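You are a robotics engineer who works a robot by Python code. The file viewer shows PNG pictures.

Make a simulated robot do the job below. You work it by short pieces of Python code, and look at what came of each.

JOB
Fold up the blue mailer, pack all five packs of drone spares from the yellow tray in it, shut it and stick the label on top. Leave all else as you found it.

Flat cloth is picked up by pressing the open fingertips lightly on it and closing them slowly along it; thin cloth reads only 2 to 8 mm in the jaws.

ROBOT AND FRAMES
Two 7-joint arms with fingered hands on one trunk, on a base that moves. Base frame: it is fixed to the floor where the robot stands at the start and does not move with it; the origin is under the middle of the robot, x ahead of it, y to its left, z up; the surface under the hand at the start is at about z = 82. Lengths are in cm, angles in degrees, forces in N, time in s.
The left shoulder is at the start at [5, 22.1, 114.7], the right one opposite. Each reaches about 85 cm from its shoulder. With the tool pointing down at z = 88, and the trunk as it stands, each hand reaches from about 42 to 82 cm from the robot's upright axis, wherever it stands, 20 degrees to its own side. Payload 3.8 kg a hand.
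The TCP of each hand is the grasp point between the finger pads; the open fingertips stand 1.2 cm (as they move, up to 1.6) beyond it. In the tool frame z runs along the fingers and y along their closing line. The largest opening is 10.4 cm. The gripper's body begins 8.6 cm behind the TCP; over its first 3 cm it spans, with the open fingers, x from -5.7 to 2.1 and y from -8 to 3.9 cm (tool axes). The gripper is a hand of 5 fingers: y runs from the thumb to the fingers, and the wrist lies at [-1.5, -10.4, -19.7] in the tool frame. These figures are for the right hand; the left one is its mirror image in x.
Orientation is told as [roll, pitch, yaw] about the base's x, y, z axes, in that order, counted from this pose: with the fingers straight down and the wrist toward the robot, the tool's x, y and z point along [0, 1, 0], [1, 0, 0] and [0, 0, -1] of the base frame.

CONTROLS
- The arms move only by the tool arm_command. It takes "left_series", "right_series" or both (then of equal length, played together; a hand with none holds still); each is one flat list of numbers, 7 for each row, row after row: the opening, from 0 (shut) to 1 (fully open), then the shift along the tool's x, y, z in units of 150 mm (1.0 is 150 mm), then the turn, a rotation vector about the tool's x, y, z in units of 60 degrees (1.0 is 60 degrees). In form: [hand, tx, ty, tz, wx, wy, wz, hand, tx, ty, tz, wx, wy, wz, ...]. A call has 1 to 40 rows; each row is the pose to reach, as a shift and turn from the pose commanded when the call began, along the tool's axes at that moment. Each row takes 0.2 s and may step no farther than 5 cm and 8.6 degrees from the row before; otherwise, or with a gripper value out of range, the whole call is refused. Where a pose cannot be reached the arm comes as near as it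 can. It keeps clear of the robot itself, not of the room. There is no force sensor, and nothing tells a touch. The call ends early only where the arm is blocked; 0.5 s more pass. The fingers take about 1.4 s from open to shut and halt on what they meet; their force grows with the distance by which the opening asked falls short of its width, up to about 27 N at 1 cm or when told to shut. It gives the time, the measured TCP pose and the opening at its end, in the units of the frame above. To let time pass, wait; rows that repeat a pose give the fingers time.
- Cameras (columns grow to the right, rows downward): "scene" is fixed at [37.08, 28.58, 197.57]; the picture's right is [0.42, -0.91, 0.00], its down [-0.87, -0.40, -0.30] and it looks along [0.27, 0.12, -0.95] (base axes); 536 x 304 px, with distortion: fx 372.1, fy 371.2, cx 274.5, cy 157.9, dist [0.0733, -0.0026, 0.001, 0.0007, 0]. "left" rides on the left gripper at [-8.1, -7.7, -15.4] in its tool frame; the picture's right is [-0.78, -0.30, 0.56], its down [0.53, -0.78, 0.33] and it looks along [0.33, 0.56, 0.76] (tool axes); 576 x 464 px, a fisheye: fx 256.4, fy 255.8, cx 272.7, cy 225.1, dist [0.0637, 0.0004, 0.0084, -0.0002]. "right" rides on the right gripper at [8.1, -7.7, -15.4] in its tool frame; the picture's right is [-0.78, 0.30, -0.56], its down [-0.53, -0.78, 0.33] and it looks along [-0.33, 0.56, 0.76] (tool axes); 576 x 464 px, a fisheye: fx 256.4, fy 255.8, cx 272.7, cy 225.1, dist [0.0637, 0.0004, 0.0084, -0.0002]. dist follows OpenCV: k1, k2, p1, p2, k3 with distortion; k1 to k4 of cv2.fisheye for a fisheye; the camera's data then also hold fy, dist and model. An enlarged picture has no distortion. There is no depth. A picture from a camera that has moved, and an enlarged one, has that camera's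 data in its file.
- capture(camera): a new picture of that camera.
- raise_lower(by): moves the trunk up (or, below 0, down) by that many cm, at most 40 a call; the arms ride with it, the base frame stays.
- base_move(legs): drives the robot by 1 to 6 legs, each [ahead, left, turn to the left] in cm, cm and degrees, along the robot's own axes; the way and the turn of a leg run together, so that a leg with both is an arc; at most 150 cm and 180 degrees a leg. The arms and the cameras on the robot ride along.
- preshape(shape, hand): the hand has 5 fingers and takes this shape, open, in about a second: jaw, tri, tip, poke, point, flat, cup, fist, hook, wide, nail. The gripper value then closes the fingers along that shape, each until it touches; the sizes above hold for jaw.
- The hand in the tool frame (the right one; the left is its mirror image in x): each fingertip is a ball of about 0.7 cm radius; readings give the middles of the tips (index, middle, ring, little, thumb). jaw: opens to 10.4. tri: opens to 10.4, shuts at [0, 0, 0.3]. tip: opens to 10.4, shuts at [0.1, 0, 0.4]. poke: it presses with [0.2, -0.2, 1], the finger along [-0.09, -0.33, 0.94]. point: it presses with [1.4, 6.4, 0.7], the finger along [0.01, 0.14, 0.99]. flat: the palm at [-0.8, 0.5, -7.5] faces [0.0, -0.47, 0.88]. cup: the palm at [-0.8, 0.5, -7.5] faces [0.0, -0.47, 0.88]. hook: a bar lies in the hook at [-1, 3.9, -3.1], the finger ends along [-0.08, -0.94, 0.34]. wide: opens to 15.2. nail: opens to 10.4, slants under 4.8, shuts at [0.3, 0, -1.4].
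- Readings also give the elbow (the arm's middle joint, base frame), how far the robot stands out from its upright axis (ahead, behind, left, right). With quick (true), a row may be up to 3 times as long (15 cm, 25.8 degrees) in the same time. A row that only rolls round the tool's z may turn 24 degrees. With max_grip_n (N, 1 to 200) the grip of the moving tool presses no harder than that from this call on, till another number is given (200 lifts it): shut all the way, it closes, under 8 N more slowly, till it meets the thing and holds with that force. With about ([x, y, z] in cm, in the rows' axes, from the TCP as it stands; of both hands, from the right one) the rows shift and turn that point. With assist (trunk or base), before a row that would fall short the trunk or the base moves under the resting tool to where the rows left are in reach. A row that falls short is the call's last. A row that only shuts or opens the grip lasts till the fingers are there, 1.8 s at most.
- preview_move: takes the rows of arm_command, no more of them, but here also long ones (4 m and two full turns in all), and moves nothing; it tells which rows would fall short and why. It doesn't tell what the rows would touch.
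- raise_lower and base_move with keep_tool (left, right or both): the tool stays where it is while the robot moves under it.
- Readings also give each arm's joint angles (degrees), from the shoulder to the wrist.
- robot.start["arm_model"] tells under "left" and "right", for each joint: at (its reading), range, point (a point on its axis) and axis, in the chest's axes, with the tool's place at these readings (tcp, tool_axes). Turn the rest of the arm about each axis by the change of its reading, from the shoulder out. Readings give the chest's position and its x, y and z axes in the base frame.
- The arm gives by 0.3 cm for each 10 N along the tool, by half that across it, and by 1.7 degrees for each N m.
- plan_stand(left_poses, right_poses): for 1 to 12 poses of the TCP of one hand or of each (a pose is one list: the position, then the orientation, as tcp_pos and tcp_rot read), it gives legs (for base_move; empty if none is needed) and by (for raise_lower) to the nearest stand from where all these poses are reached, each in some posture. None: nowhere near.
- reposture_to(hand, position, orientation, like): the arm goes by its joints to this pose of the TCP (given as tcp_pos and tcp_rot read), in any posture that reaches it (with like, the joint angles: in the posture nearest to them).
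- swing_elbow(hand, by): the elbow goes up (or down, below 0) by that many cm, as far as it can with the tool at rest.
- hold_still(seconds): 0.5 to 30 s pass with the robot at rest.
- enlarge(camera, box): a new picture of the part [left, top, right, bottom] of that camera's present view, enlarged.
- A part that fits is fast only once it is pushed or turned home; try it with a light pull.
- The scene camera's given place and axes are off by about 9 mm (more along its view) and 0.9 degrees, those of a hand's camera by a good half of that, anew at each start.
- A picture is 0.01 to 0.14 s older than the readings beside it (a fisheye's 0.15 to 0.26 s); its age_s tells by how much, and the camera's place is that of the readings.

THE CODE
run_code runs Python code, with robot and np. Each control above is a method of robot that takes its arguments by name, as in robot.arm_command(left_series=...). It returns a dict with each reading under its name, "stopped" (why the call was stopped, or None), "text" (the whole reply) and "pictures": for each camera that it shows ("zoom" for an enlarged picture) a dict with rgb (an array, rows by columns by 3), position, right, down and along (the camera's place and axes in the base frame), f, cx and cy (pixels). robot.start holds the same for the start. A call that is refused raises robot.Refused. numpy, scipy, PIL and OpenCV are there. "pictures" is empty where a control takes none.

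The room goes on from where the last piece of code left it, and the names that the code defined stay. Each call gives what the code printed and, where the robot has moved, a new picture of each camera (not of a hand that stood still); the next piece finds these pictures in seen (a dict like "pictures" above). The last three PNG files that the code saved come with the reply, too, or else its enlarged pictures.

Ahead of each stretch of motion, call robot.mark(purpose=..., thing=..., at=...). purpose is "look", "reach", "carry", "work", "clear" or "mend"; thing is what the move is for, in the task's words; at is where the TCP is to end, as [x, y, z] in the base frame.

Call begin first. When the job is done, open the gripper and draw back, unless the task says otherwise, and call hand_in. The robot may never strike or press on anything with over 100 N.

Request:
begin()

```text
The code runs in /workdir/runs/start0.
t: 0.0
left_tcp_pos: [20.29, 67.69, 103.23]
left_tcp_rot: [0.0, 0.1, 0.0]
left_grip_width: 10.36
left_shape: jaw
left_fingertips: [[-0.61, 5.74, 0.31], [1.1, 5.94, 0.43], [2.78, 5.93, 0.03], [4.33, 5.72, -1.93], [-0.02, -5.87, 0.19]]
left_joint angles: [-44.8, 52.5, 96.0, 90.2, 89.9, -96.1, -37.2]
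left_elbow: [-7.3, 47.02, 105.63]
right_tcp_pos: [53.31, 0.27, 103.26]
right_tcp_rot: [-0.1, -0.1, -0.1]
right_grip_width: 10.37
right_shape: jaw
right_fingertips: [[0.56, 5.79, 0.33], [-1.09, 5.92, 0.38], [-2.73, 5.85, -0.01], [-4.29, 5.75, -1.97], [0.02, -5.85, 0.2]]
right_joint angles: [90.6, 22.7, -68.3, 101.5, -129.6, 98.1, -112.2]
right_elbow: [32.89, -30.9, 112.13]
trunk travel left (down, up): [-22.5, 23.1]
robot x, y, heading: [-0.39, 0.04, 0.1]
stands out: [60.9, 31.6, 74.3, 37.7]
chest position: [1.1, 0.1, 115.28]
chest axes: [[0.99, 0.0, -0.141], [0.0, 1.0, -0.0001], [0.141, 0.0001, 0.99]]
at 0 s; pictures: scene, right, left
```

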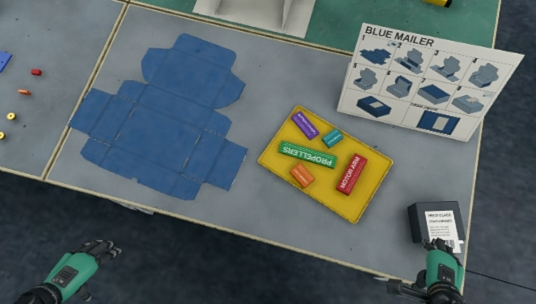

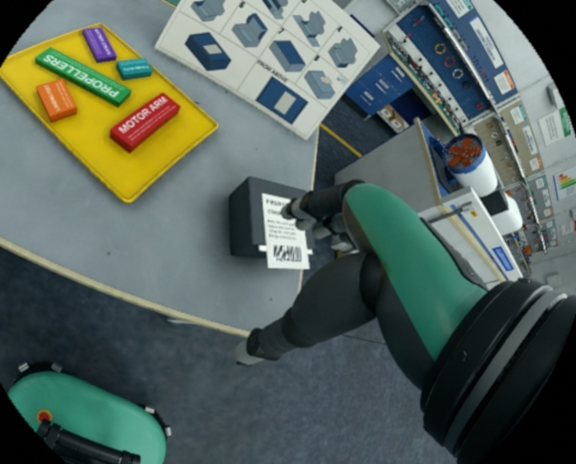

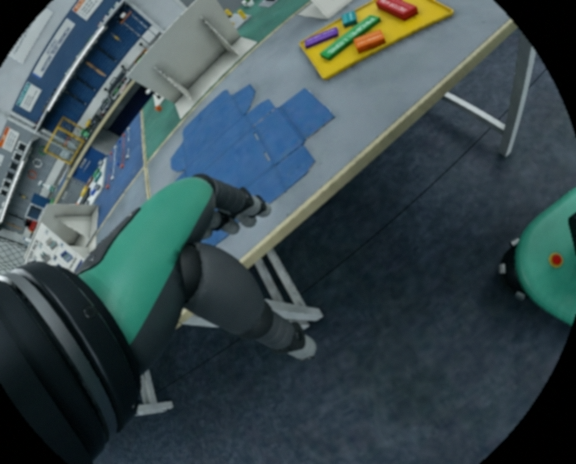

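```python
from PIL import Image
import cv2
print(robot.start.keys())
print({k:(v if k!='rgb' else v.shape) for k,v in robot.start['pictures']['scene'].items()})
print(robot.start['arm_model'])
r=robot.enlarge(camera='scene',box=[330,15,530,150]); Image.fromarray(r['pictures']['zoom']['rgb']).save('a.png'); Zcard=r['pictures']['zoom']
print({k:(v if k!='rgb' else v.shape) for k,v in Zcard.items()})
r=robot.enlarge(camera='scene',box=[55,20,265,215]); Image.fromarray(r['pictures']['zoom']['rgb']).save('b.png'); Zm=r['pictures']['zoom']
r=robot.enlarge(camera='scene',box=[250,95,400,230]); Image.fromarray(r['pictures']['zoom']['rgb']).save('c.png'); Zt=r['pictures']['zoom']
```

```text
dict_keys(['stopped', 'text', 't', 'left_tcp_pos', 'left_tcp_rot', 'left_grip_width', 'left_shape', 'left_fingertips', 'left_joint angles', 'left_elbow', 'right_tcp_pos', 'right_tcp_rot', 'right_grip_width', 'right_shape', 'right_fingertips', 'right_joint angles', 'right_elbow', 'trunk travel left (down, up)', 'robot x, y, heading', 'stands out', 'chest position', 'chest axes', 'pictures', 'arm_model'])
{'position': array([ 37.08,  28.58, 197.57]), 'right': array([ 0.4163, -0.9092,  0.    ]), 'down': array([-0.8672, -0.397 , -0.3004]), 'along': array([ 0.2731,  0.125 , -0.9538]), 'f': 372.1, 'cx': 274.5, 'cy': 157.9, 'fy': 371.2, 'dist': array([ 0.0733, -0.0026,  0.001 ,  0.0007,  0.    ]), 'model': 'radial', 'age_s': 0.101, 'rgb': (304, 536, 3)}
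{'left': {'at': [-44.77, 52.55, 96.0, 90.21, 89.95, -96.13, -37.25], 'range': [[-66.0, 170.0], [-23.0, 147.0], [-147.0, 147.0], [2.0, 144.0], [-164.0, 164.0], [-115.0, 115.0], [-172.0, 172.0]], 'point': [[3.98, 15.19, 0.03], [3.98, 22.09, 0.03], [0.23, 29.05, -3.76], [-7.1, 47.07, -10.7], [-3.29, 55.74, -5.3], [7.49, 69.16, 8.88], [11.38, 69.16, 5.0]], 'axis': [[0.0, -1.0, -0.0001], [0.7101, 0.0001, -0.7041], [0.4282, -0.7939, 0.4317], [0.7646, 0.0636, -0.6413], [-0.4832, -0.6018, -0.6358], [0.4271, -0.796, 0.4288], [-0.7083, 0.0003, 0.706]], 'slides': [False, False, False, False, False, False, False], 'tcp': [20.6, 67.65, -9.18], 'tool_axes': [[0.0002, 1.0, -0.0002], [0.99, -0.0002, 0.1408], [0.1408, -0.0002, -0.99]]}, 'right': {'at': [90.57, 22.69, -68.32, 101.46, -129.65, 98.07, -112.17], 'range': [[-66.0, 170.0], [-23.0, 147.0], [-147.0, 147.0], [2.0, 144.0], [-164.0, 164.0], [-115.0, 115.0], [-172.0, 172.0]], 'point': [[3.98, -15.22, 0.02], [3.98, -22.13, 0.02], [12.06, -25.51, 0.1], [31.97, -30.85, 1.39], [36.58, -21.85, 5.46], [40.24, -1.4, 13.57], [44.14, -1.4, 9.69]], 'axis': [[0.0, -1.0, -0.0001], [0.0101, 0.0001, -0.9999], [0.9226, -0.3857, 0.0092], [-0.1518, -0.341, 0.9277], [0.1644, 0.9168, 0.3638], [-0.6536, 0.3775, -0.656], [0.7084, 0.0001, -0.7058]], 'slides': [False, False, False, False, False, False, False], 'tcp': [53.36, 0.1, -4.48], 'tool_axes': [[0.0, 1.0, 0.0001], [0.99, 0.0, 0.141], [0.141, 0.0001, -0.99]]}}
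{'position': array([ 37.08,  28.58, 197.57]), 'right': array([ 0.4163, -0.9092,  0.    ]), 'down': array([-0.8672, -0.397 , -0.3004]), 'along': array([ 0.2731,  0.125 , -0.9538]), 'f': 851.6, 'cx': -77.9, 'cy': 324.1, 'age_s': 0.101, 'rgb': (306, 536, 3)}
at 0 s; pictures: a.png, b.png, c.png
```

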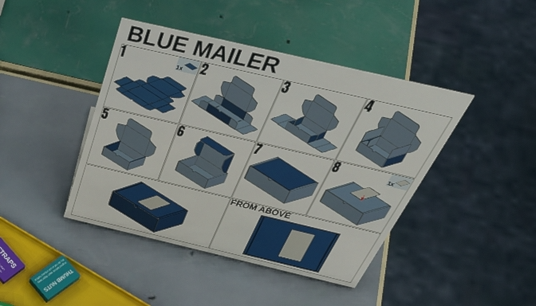

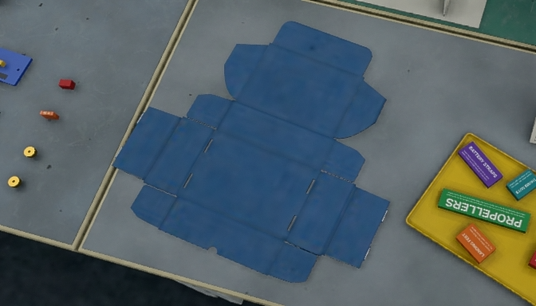

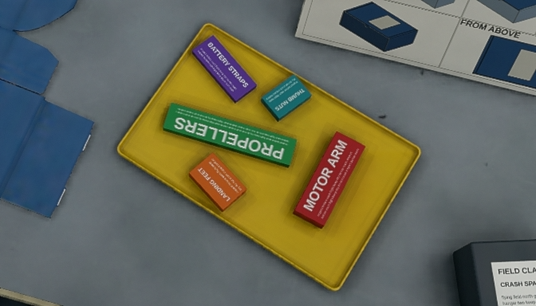

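```python
def zoom(cam,box,name=None,scale=1):
    r=robot.enlarge(camera=cam,box=box); p=r['pictures']['zoom']
    if name:
        im=Image.fromarray(p['rgb'])
        if scale!=1: im=im.resize((int(im.width*scale),int(im.height*scale)),Image.LANCZOS)
        im.save(name)
    return p
zoom('scene',[350,35,440,86],'a.png',2)
zoom('scene',[420,45,510,96],'b.png',2)
zoom('scene',[345,60,435,111],'c.png',2)
```

```text
at 0 s; pictures: a.png, b.png, c.png
```

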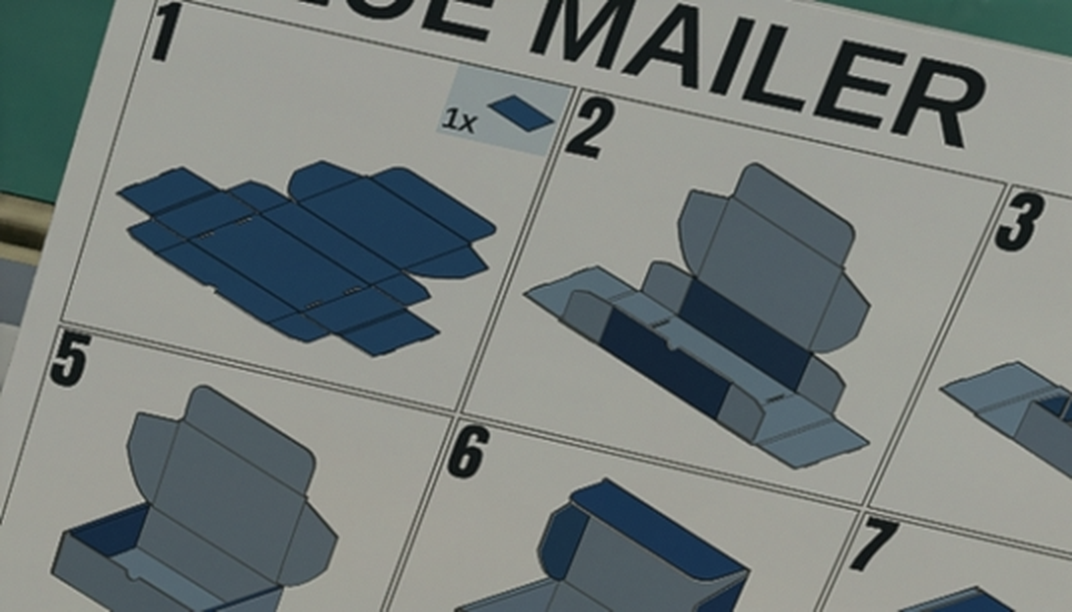

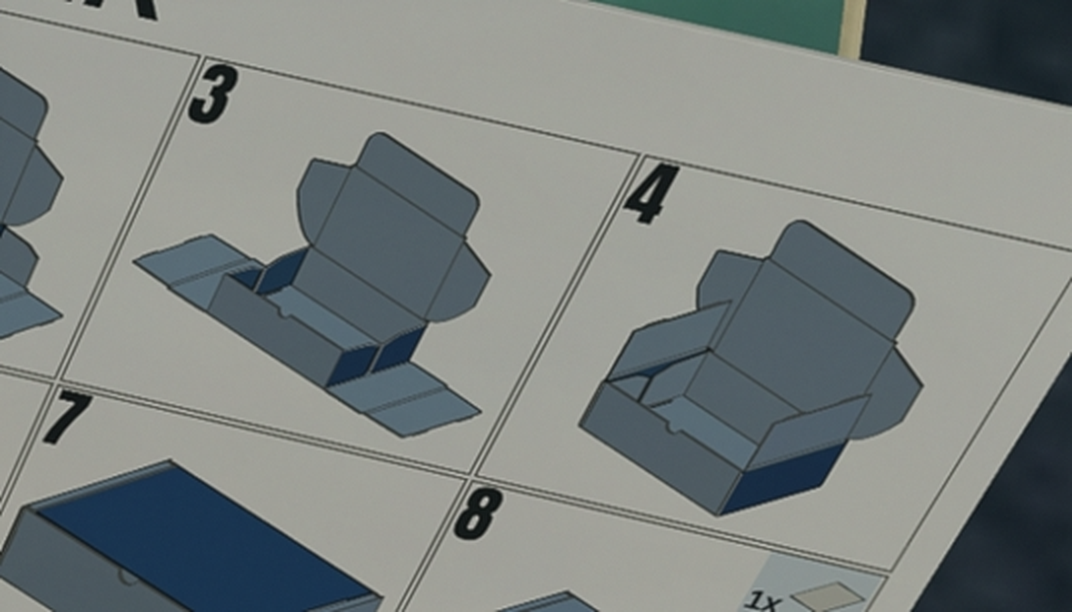

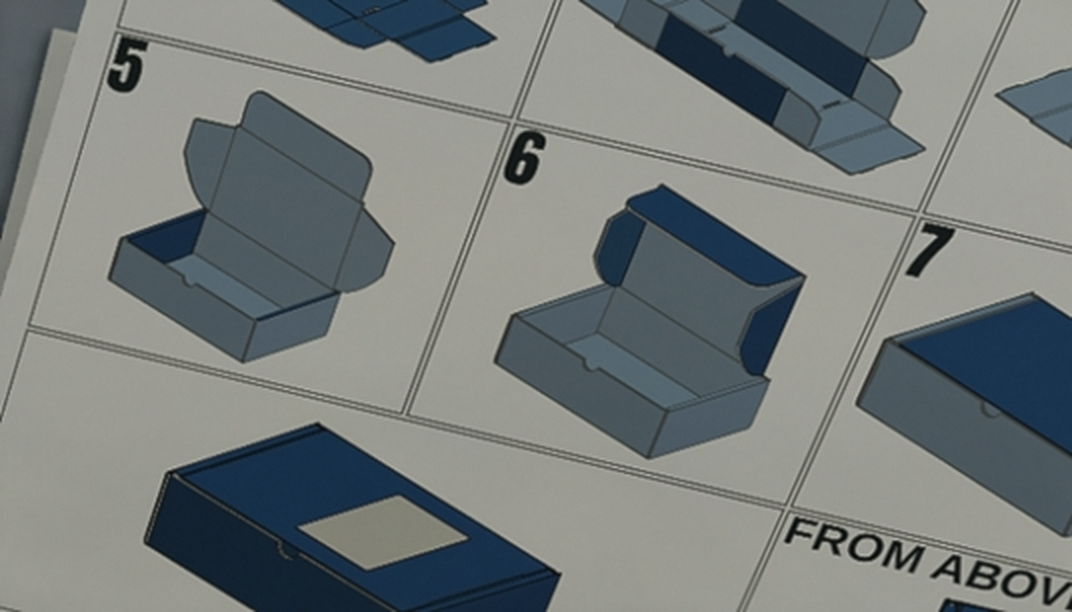

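```python
zoom('scene',[410,70,500,121],'a.png',2)
zoom('scene',[340,88,480,145],'b.png',2)
zoom('scene',[390,190,490,270],'c.png',2)
```

```text
at 0 s; pictures: a.png, b.png, c.png
```

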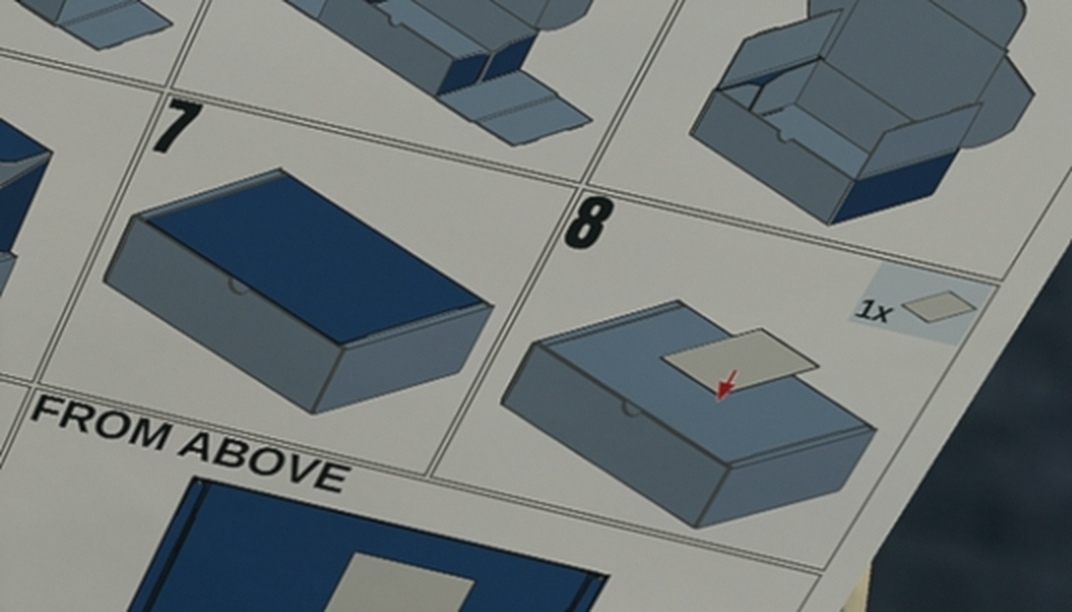

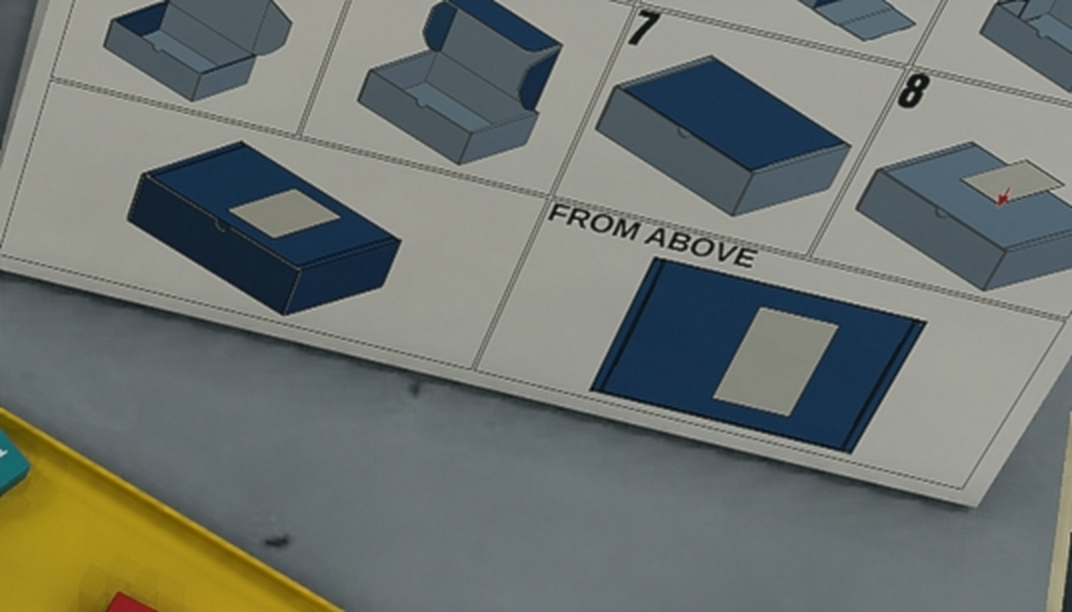

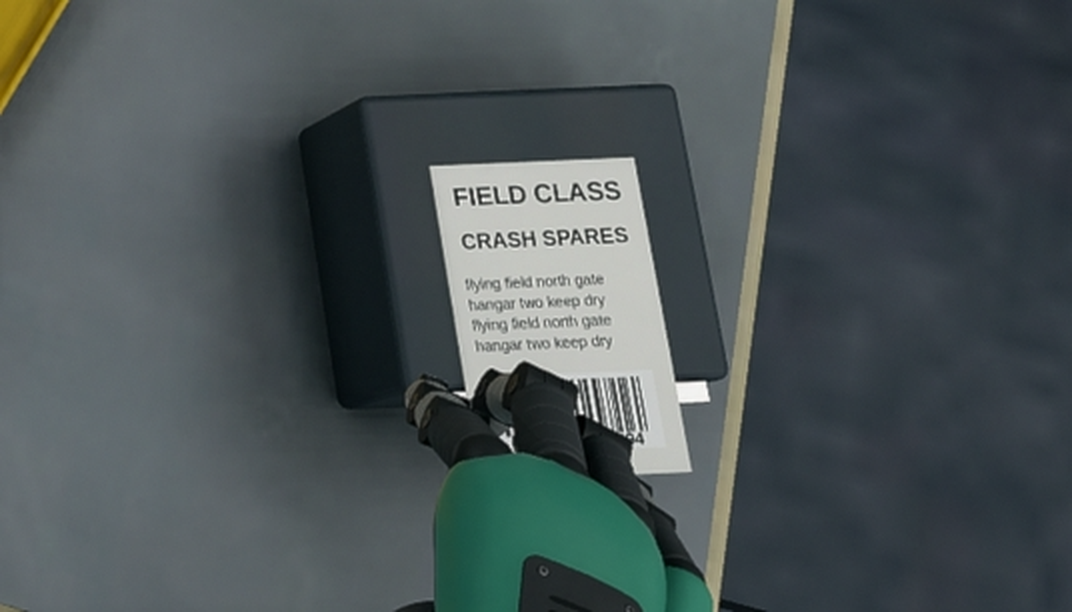

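```python
import cv2
from scipy.spatial.transform import Rotation as Rot
from PIL import ImageDraw
np.set_printoptions(precision=2,suppress=True,linewidth=160)
def camR(p): return np.array([p['right'],p['down'],p['along']],float)
def proj(p,X):
    X=np.atleast_2d(np.array(X,float)); c=(X-np.array(p['position']))@camR(p).T
    fy=p.get('fy',p['f']); m=p.get('model',None)
    x=c[:,0]/c[:,2]; y=c[:,1]/c[:,2]
    if m is None or p.get('dist') is None: xd,yd=x,y
    elif m=='radial':
        k1,k2,p1,p2,k3=p['dist']; r2=x*x+y*y; s=1+k1*r2+k2*r2**2+k3*r2**3
        xd=x*s+2*p1*x*y+p2*(r2+2*x*x); yd=y*s+p1*(r2+2*y*y)+2*p2*x*y
    else:
        k=p['dist']; rr=np.hypot(c[:,0],c[:,1])+1e-12; th=np.arctan2(rr,c[:,2])
        td=th*(1+k[0]*th**2+k[1]*th**4+k[2]*th**6+k[3]*th**8); xd=td*c[:,0]/rr; yd=td*c[:,1]/rr
    return np.stack([p['f']*xd+p['cx'],fy*yd+p['cy']],1)
def ray(p,uv):
    uv=np.atleast_2d(np.array(uv,float)); fy=p.get('fy',p['f']); m=p.get('model',None)
    xd=(uv[:,0]-p['cx'])/p['f']; yd=(uv[:,1]-p['cy'])/fy
    if m is None or p.get('dist') is None: d=np.stack([xd,yd,np.ones_like(xd)],1)
    elif m=='radial':
        K=np.array([[p['f'],0,p['cx']],[0,fy,p['cy']],[0,0,1]]); u=cv2.undistortPoints(uv.reshape(-1,1,2),K,np.array(p['dist'])).reshape(-1,2)
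        d=np.c_[u,np.ones(len(u))]
    else:
        k=p['dist']; td=np.hypot(xd,yd)+1e-12; th=td.copy()
        for i in range(20): th=td/(1+k[0]*th**2+k[1]*th**4+k[2]*th**6+k[3]*th**8)
        d=np.stack([np.sin(th)*xd/td,np.sin(th)*yd/td,np.cos(th)],1)
    d=d@camR(p); return d/np.linalg.norm(d,axis=1,keepdims=True)
def onz(p,uv,z):
    d=ray(p,uv); o=np.array(p['position']); return o+d*((z-o[2])/d[:,2:3])
def tri(obs):
    A=np.zeros((3,3));b=np.zeros(3)
    for p,uv in obs:
        d=ray(p,uv)[0]; M=np.eye(3)-np.outer(d,d); A+=M; b+=M@np.array(p['position'])
    X=np.linalg.solve(A,b)
    return X,[np.linalg.norm(np.cross(X-np.array(p['position']),ray(p,uv)[0])) for p,uv in obs]
def ortho(p,o,ex,ey,W,H,s,grid=None):
    # pixel (i,j) -> o+ex*i/s+ey*j/s
    ii,jj=np.meshgrid(np.arange(int(W*s)),np.arange(int(H*s)))
    X=np.array(o)+ii.reshape(-1,1)/s*np.array(ex)+jj.reshape(-1,1)/s*np.array(ey)
    uv=proj(p,X).astype(np.float32).reshape(ii.shape+(2,))
    return cv2.remap(p['rgb'],uv[...,0],uv[...,1],cv2.INTER_CUBIC)
S0=robot.start['pictures']
for k in S0: print(k,{a:b for a,b in S0[k].items() if a!='rgb'})
im=ortho(S0['scene'],[125,110,82],[0,-1,0],[-1,0,0],140,100,7)
Image.fromarray(im).save('a.png')
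im=ortho(S0['left'],[125,110,82],[0,-1,0],[-1,0,0],140,100,7)
Image.fromarray(im).save('b.png')
im=ortho(S0['right'],[125,110,82],[0,-1,0],[-1,0,0],140,100,7)
Image.fromarray(im).save('c.png')
```

```text
scene {'position': array([ 37.08,  28.58, 197.57]), 'right': array([ 0.42, -0.91,  0.  ]), 'down': array([-0.87, -0.4 , -0.3 ]), 'along': array([ 0.27,  0.12, -0.95]), 'f': 372.1, 'cx': 274.5, 'cy': 157.9, 'fy': 371.2, 'dist': array([ 0.07, -0.  ,  0.  ,  0.  ,  0.  ]), 'model': 'radial', 'age_s': 0.101}
right {'position': array([ 45.62,   8.27, 118.69]), 'right': array([ 0.3 , -0.78,  0.56]), 'down': array([-0.78, -0.53, -0.33]), 'along': array([ 0.56, -0.33, -0.76]), 'f': 256.4, 'cx': 272.7, 'cy': 225.1, 'fy': 255.8, 'dist': array([ 0.06,  0.  ,  0.01, -0.  ]), 'model': 'fisheye', 'age_s': 0.219}
left {'position': array([ 12.53,  59.51, 118.56]), 'right': array([-0.3 , -0.78, -0.56]), 'down': array([-0.78,  0.53, -0.33]), 'along': array([ 0.56,  0.33, -0.76]), 'f': 256.4, 'cx': 272.7, 'cy': 225.1, 'fy': 255.8, 'dist': array([ 0.06,  0.  ,  0.01, -0.  ]), 'model': 'fisheye', 'age_s': 0.226}
at 0 s; pictures: a.png, b.png, c.png
```

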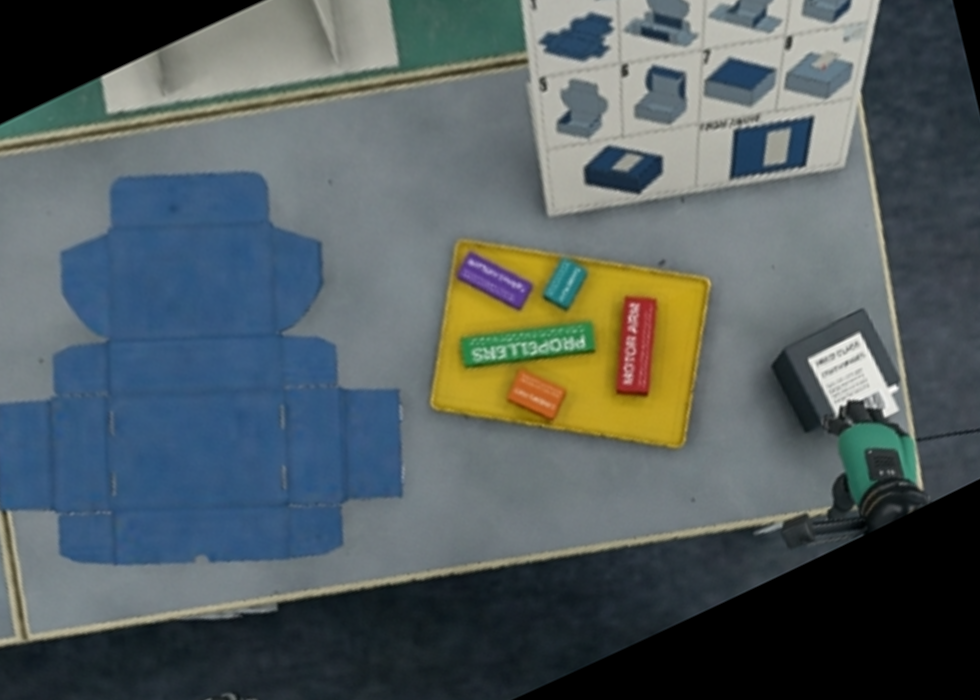

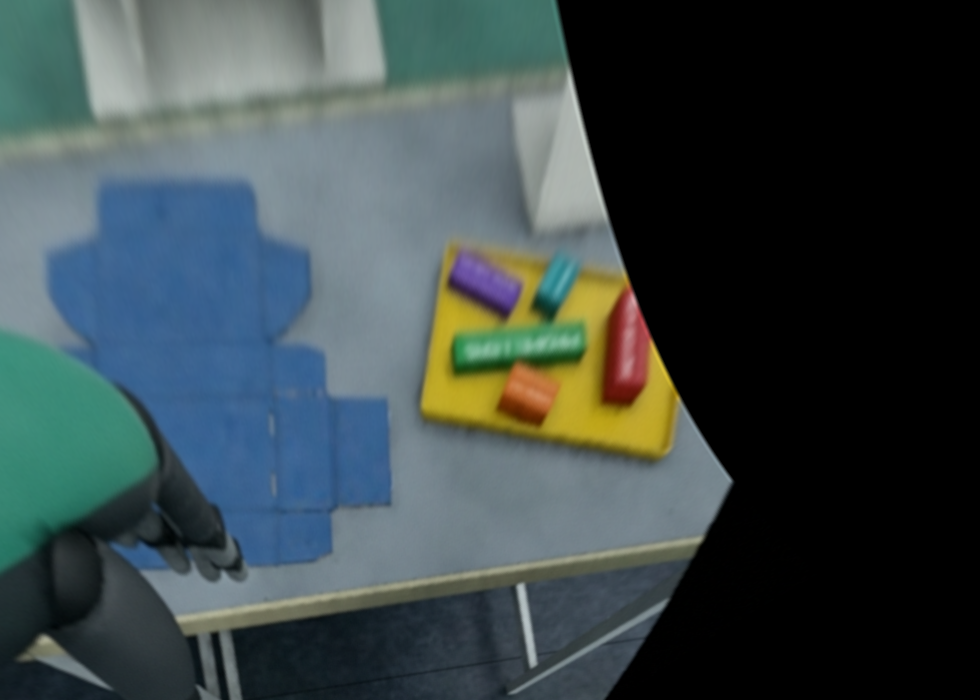

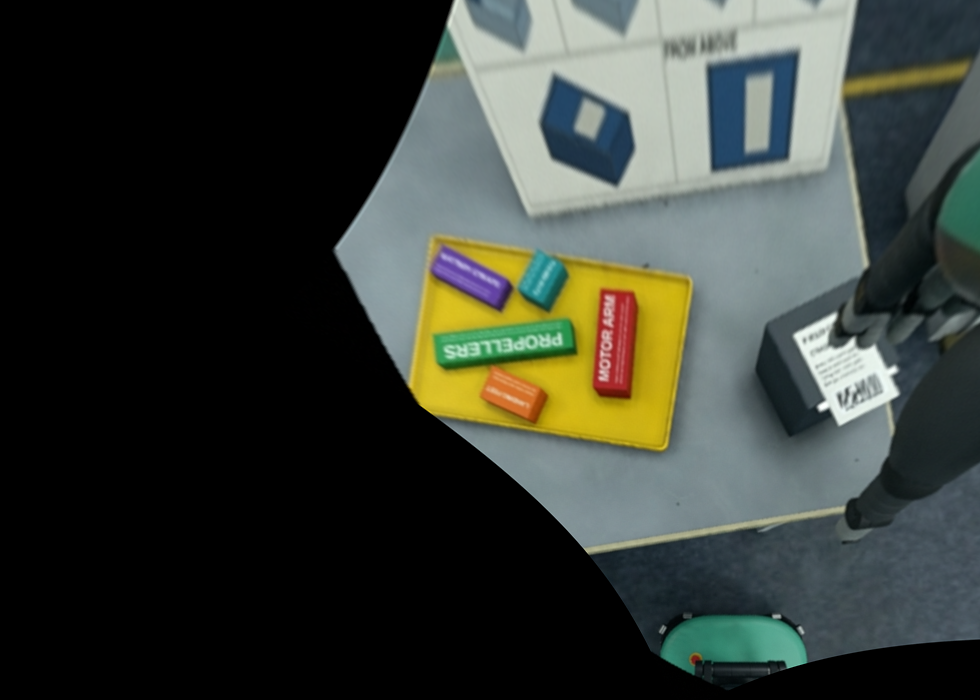

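```python
import time
def tiles(cam,box,tw=None,th=None):
    if cam=='scene': W,H=536,304; tw=tw or 100; th=th or 57
    else: W,H=576,464; tw=tw or 110; th=th or 89
    l,t,r,b=box; nx=max(1,int(np.ceil((r-l-10)/(tw-10)))); ny=max(1,int(np.ceil((b-t-8)/(th-8))))
    out=[]
    for j in range(ny):
        for i in range(nx):
            x0=l+(i*(r-l-tw)/(nx-1) if nx>1 else (r-l-tw)/2); y0=t+(j*(b-t-th)/(ny-1) if ny>1 else (b-t-th)/2)
            x0=int(min(max(x0,0),W-tw)); y0=int(min(max(y0,0),H-th))
            out.append(zoom(cam,[x0,y0,x0+tw,y0+th]))
    return out
def ortho_multi(ps,o,ex,ey,W,H,s,fix=None):
    ii,jj=np.meshgrid(np.arange(int(W*s)),np.arange(int(H*s)))
    X=np.array(o,float)+ii.reshape(-1,1)/s*np.array(ex)+jj.reshape(-1,1)/s*np.array(ey)
    acc=np.zeros(ii.shape+(3,));ws=np.zeros(ii.shape)
    for p in ps:
        q=fix(p) if fix else p
        uv=proj(q,X).astype(np.float32).reshape(ii.shape+(2,)); h,w=p['rgb'].shape[:2]
        wt=np.clip(np.minimum(np.minimum(uv[...,0],w-1-uv[...,0]),np.minimum(uv[...,1],h-1-uv[...,1])),0,30)
        wt=wt*(((X-np.array(q['position']))@np.array(q['along']))>0).reshape(ii.shape)
        acc+=cv2.remap(p['rgb'],uv[...,0],uv[...,1],cv2.INTER_CUBIC)*wt[...,None]; ws+=wt
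    return (acc/np.maximum(ws,1e-6)[...,None]).clip(0,255).astype(np.uint8)
t0=time.time()
T0=tiles('scene',[55,20,265,215]); print(len(T0),time.time()-t0)
im=ortho_multi(T0,[104,115,82.3],[0,-1,0],[-1,0,0],66,64,18)
im=(255*(im/255.)**0.7).astype(np.uint8)
Image.fromarray(im).save('a.png')
```

```text
12 5.0895256996154785
at 0 s; pictures: a.png
```

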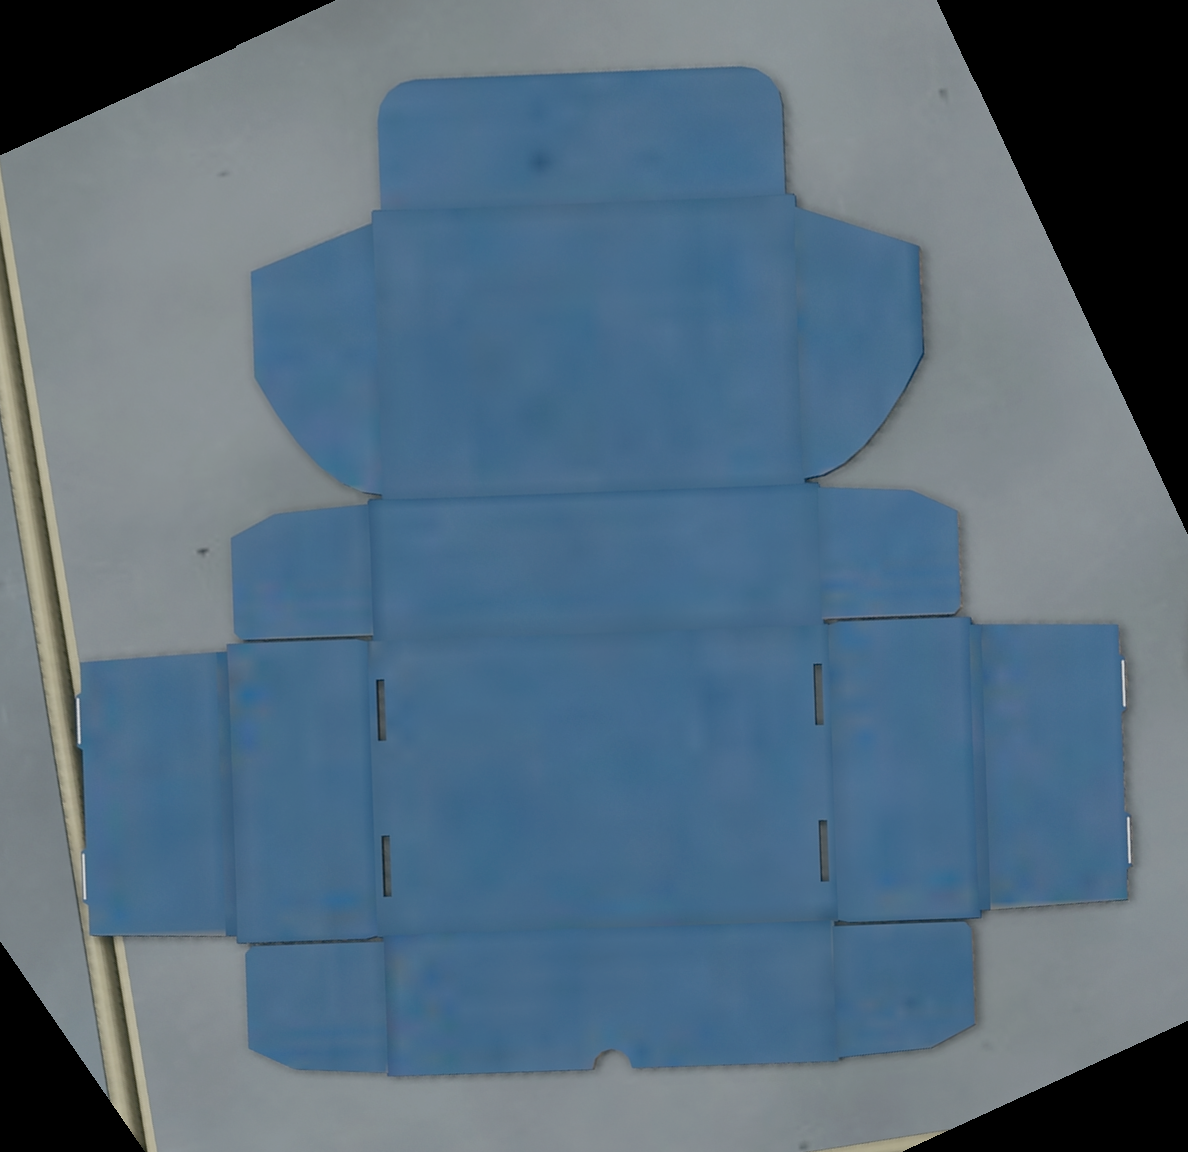

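```python
zoom('left',[245,80,345,160],'a.png',2)
zoom('left',[230,135,330,215],'b.png',2)
zoom('left',[160,75,270,165],'c.png',2)
```

```text
at 0 s; pictures: a.png, b.png, c.png
```

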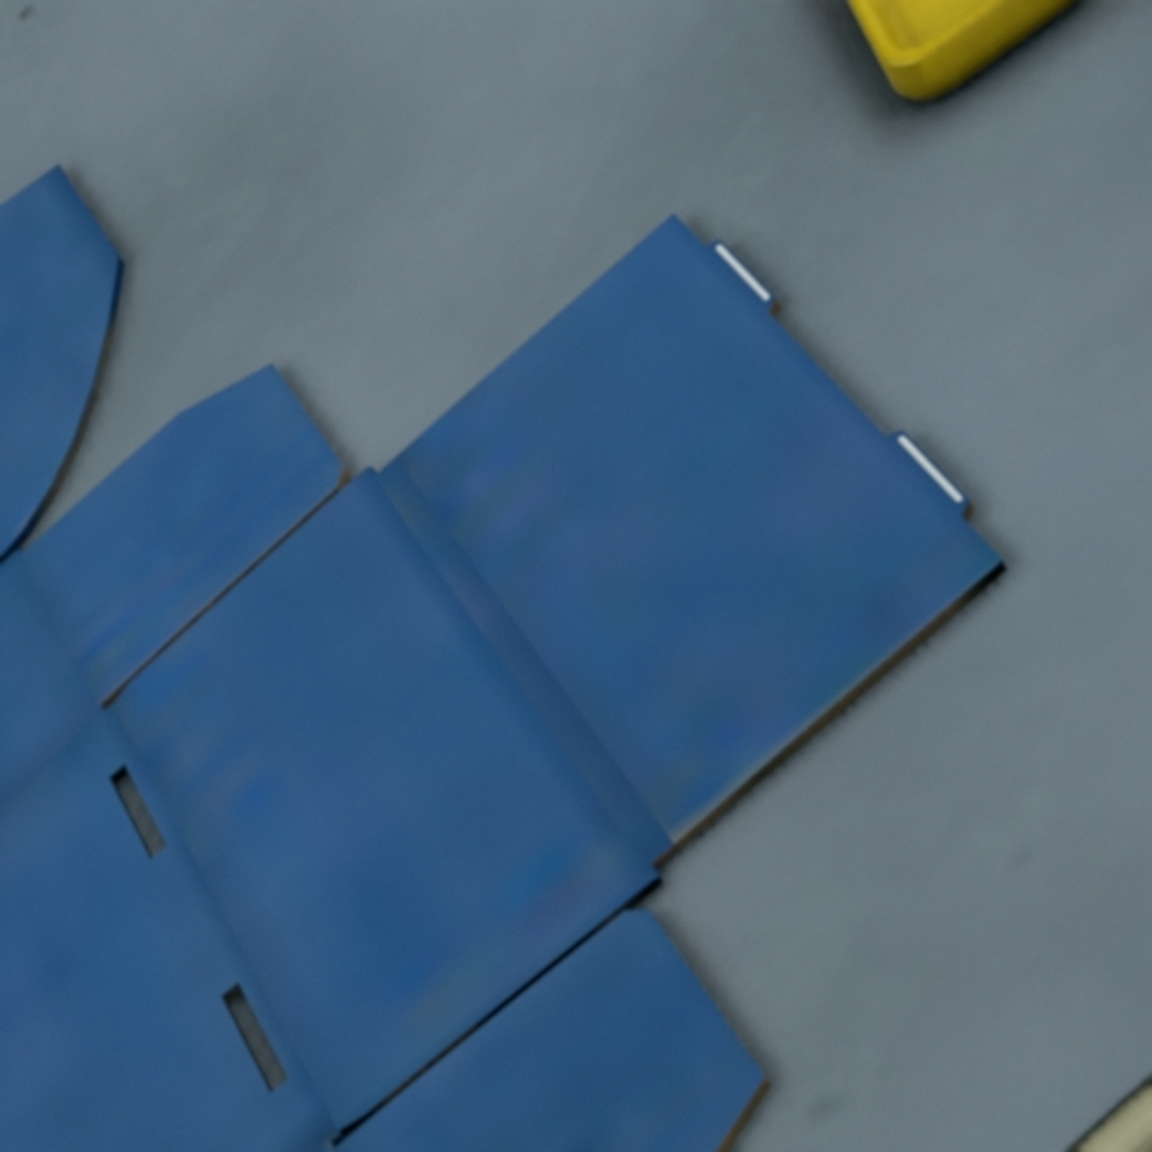

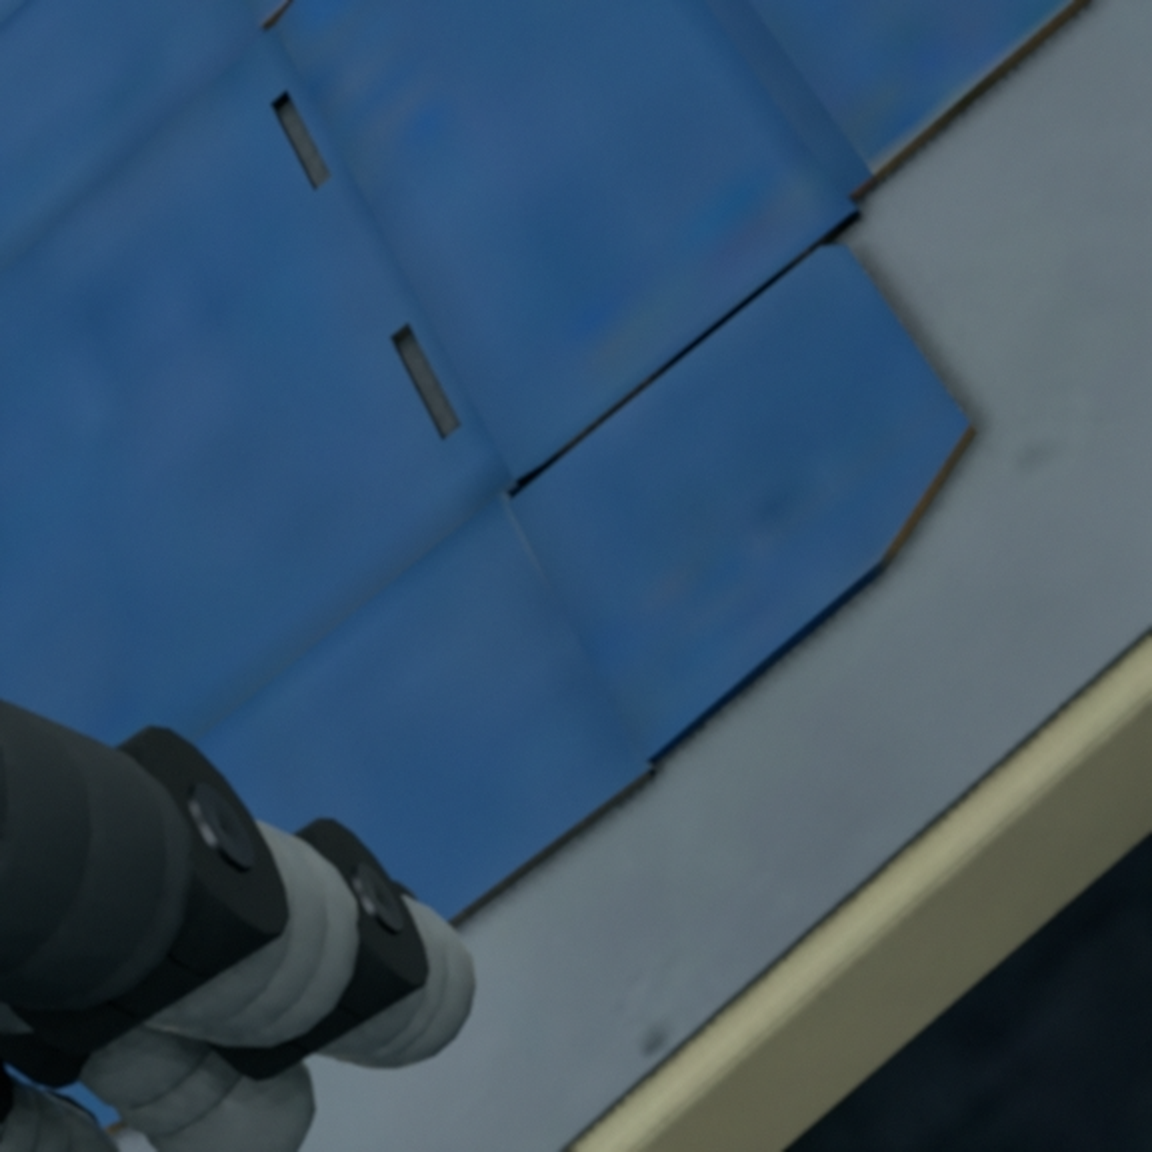

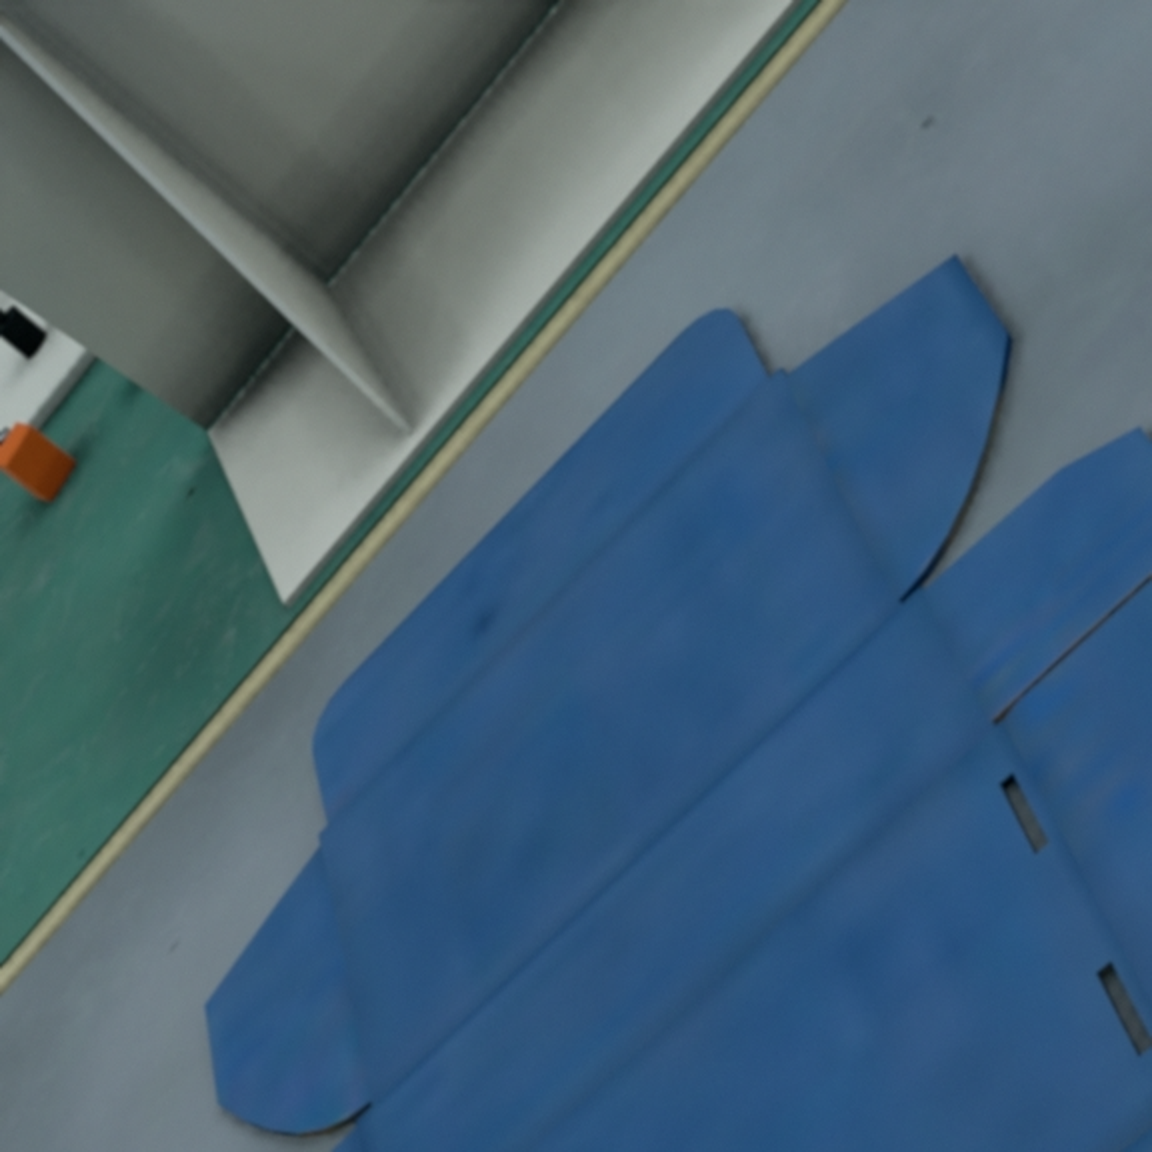

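```python
print(onz(S0['left'],[[320,313],[170,406],[507,155],[502,270],[520,240],[520,298],[575,190],[575,323]],2))
print(onz(S0['right'],[[168,435],[150,408],[60,365],[20,368],[170,322]],10))
a=ortho(S0['left'],[120,180,0],[0,-1,0],[-1,0,0],240,180,4)
b=ortho(S0['left'],[120,180,82],[0,-1,0],[-1,0,0],240,180,4)
Image.fromarray((255*(a/255.)**0.7).astype(np.uint8)).save('a.png')
Image.fromarray(b).save('b.png')
zoom('left',[0,60,240,300],'c.png',2)
```

```text
[[ 38.67 103.87   2.  ]
 [ 17.18 235.64   2.  ]
 [ 55.17 -11.73   2.  ]
 [ 15.65  24.66   2.  ]
 [ 21.4   10.89   2.  ]
 [  2.47  24.58   2.  ]
 [ 23.72 -24.7    2.  ]
 [-17.62  10.72   2.  ]]
[[ 12.6  -29.64  10.  ]
 [ 20.79 -18.84  10.  ]
 [ 21.71  17.98  10.  ]
 [ 13.58  30.19  10.  ]
 [ 55.63 -12.29  10.  ]]
at 0 s; pictures: a.png, b.png, c.png
```

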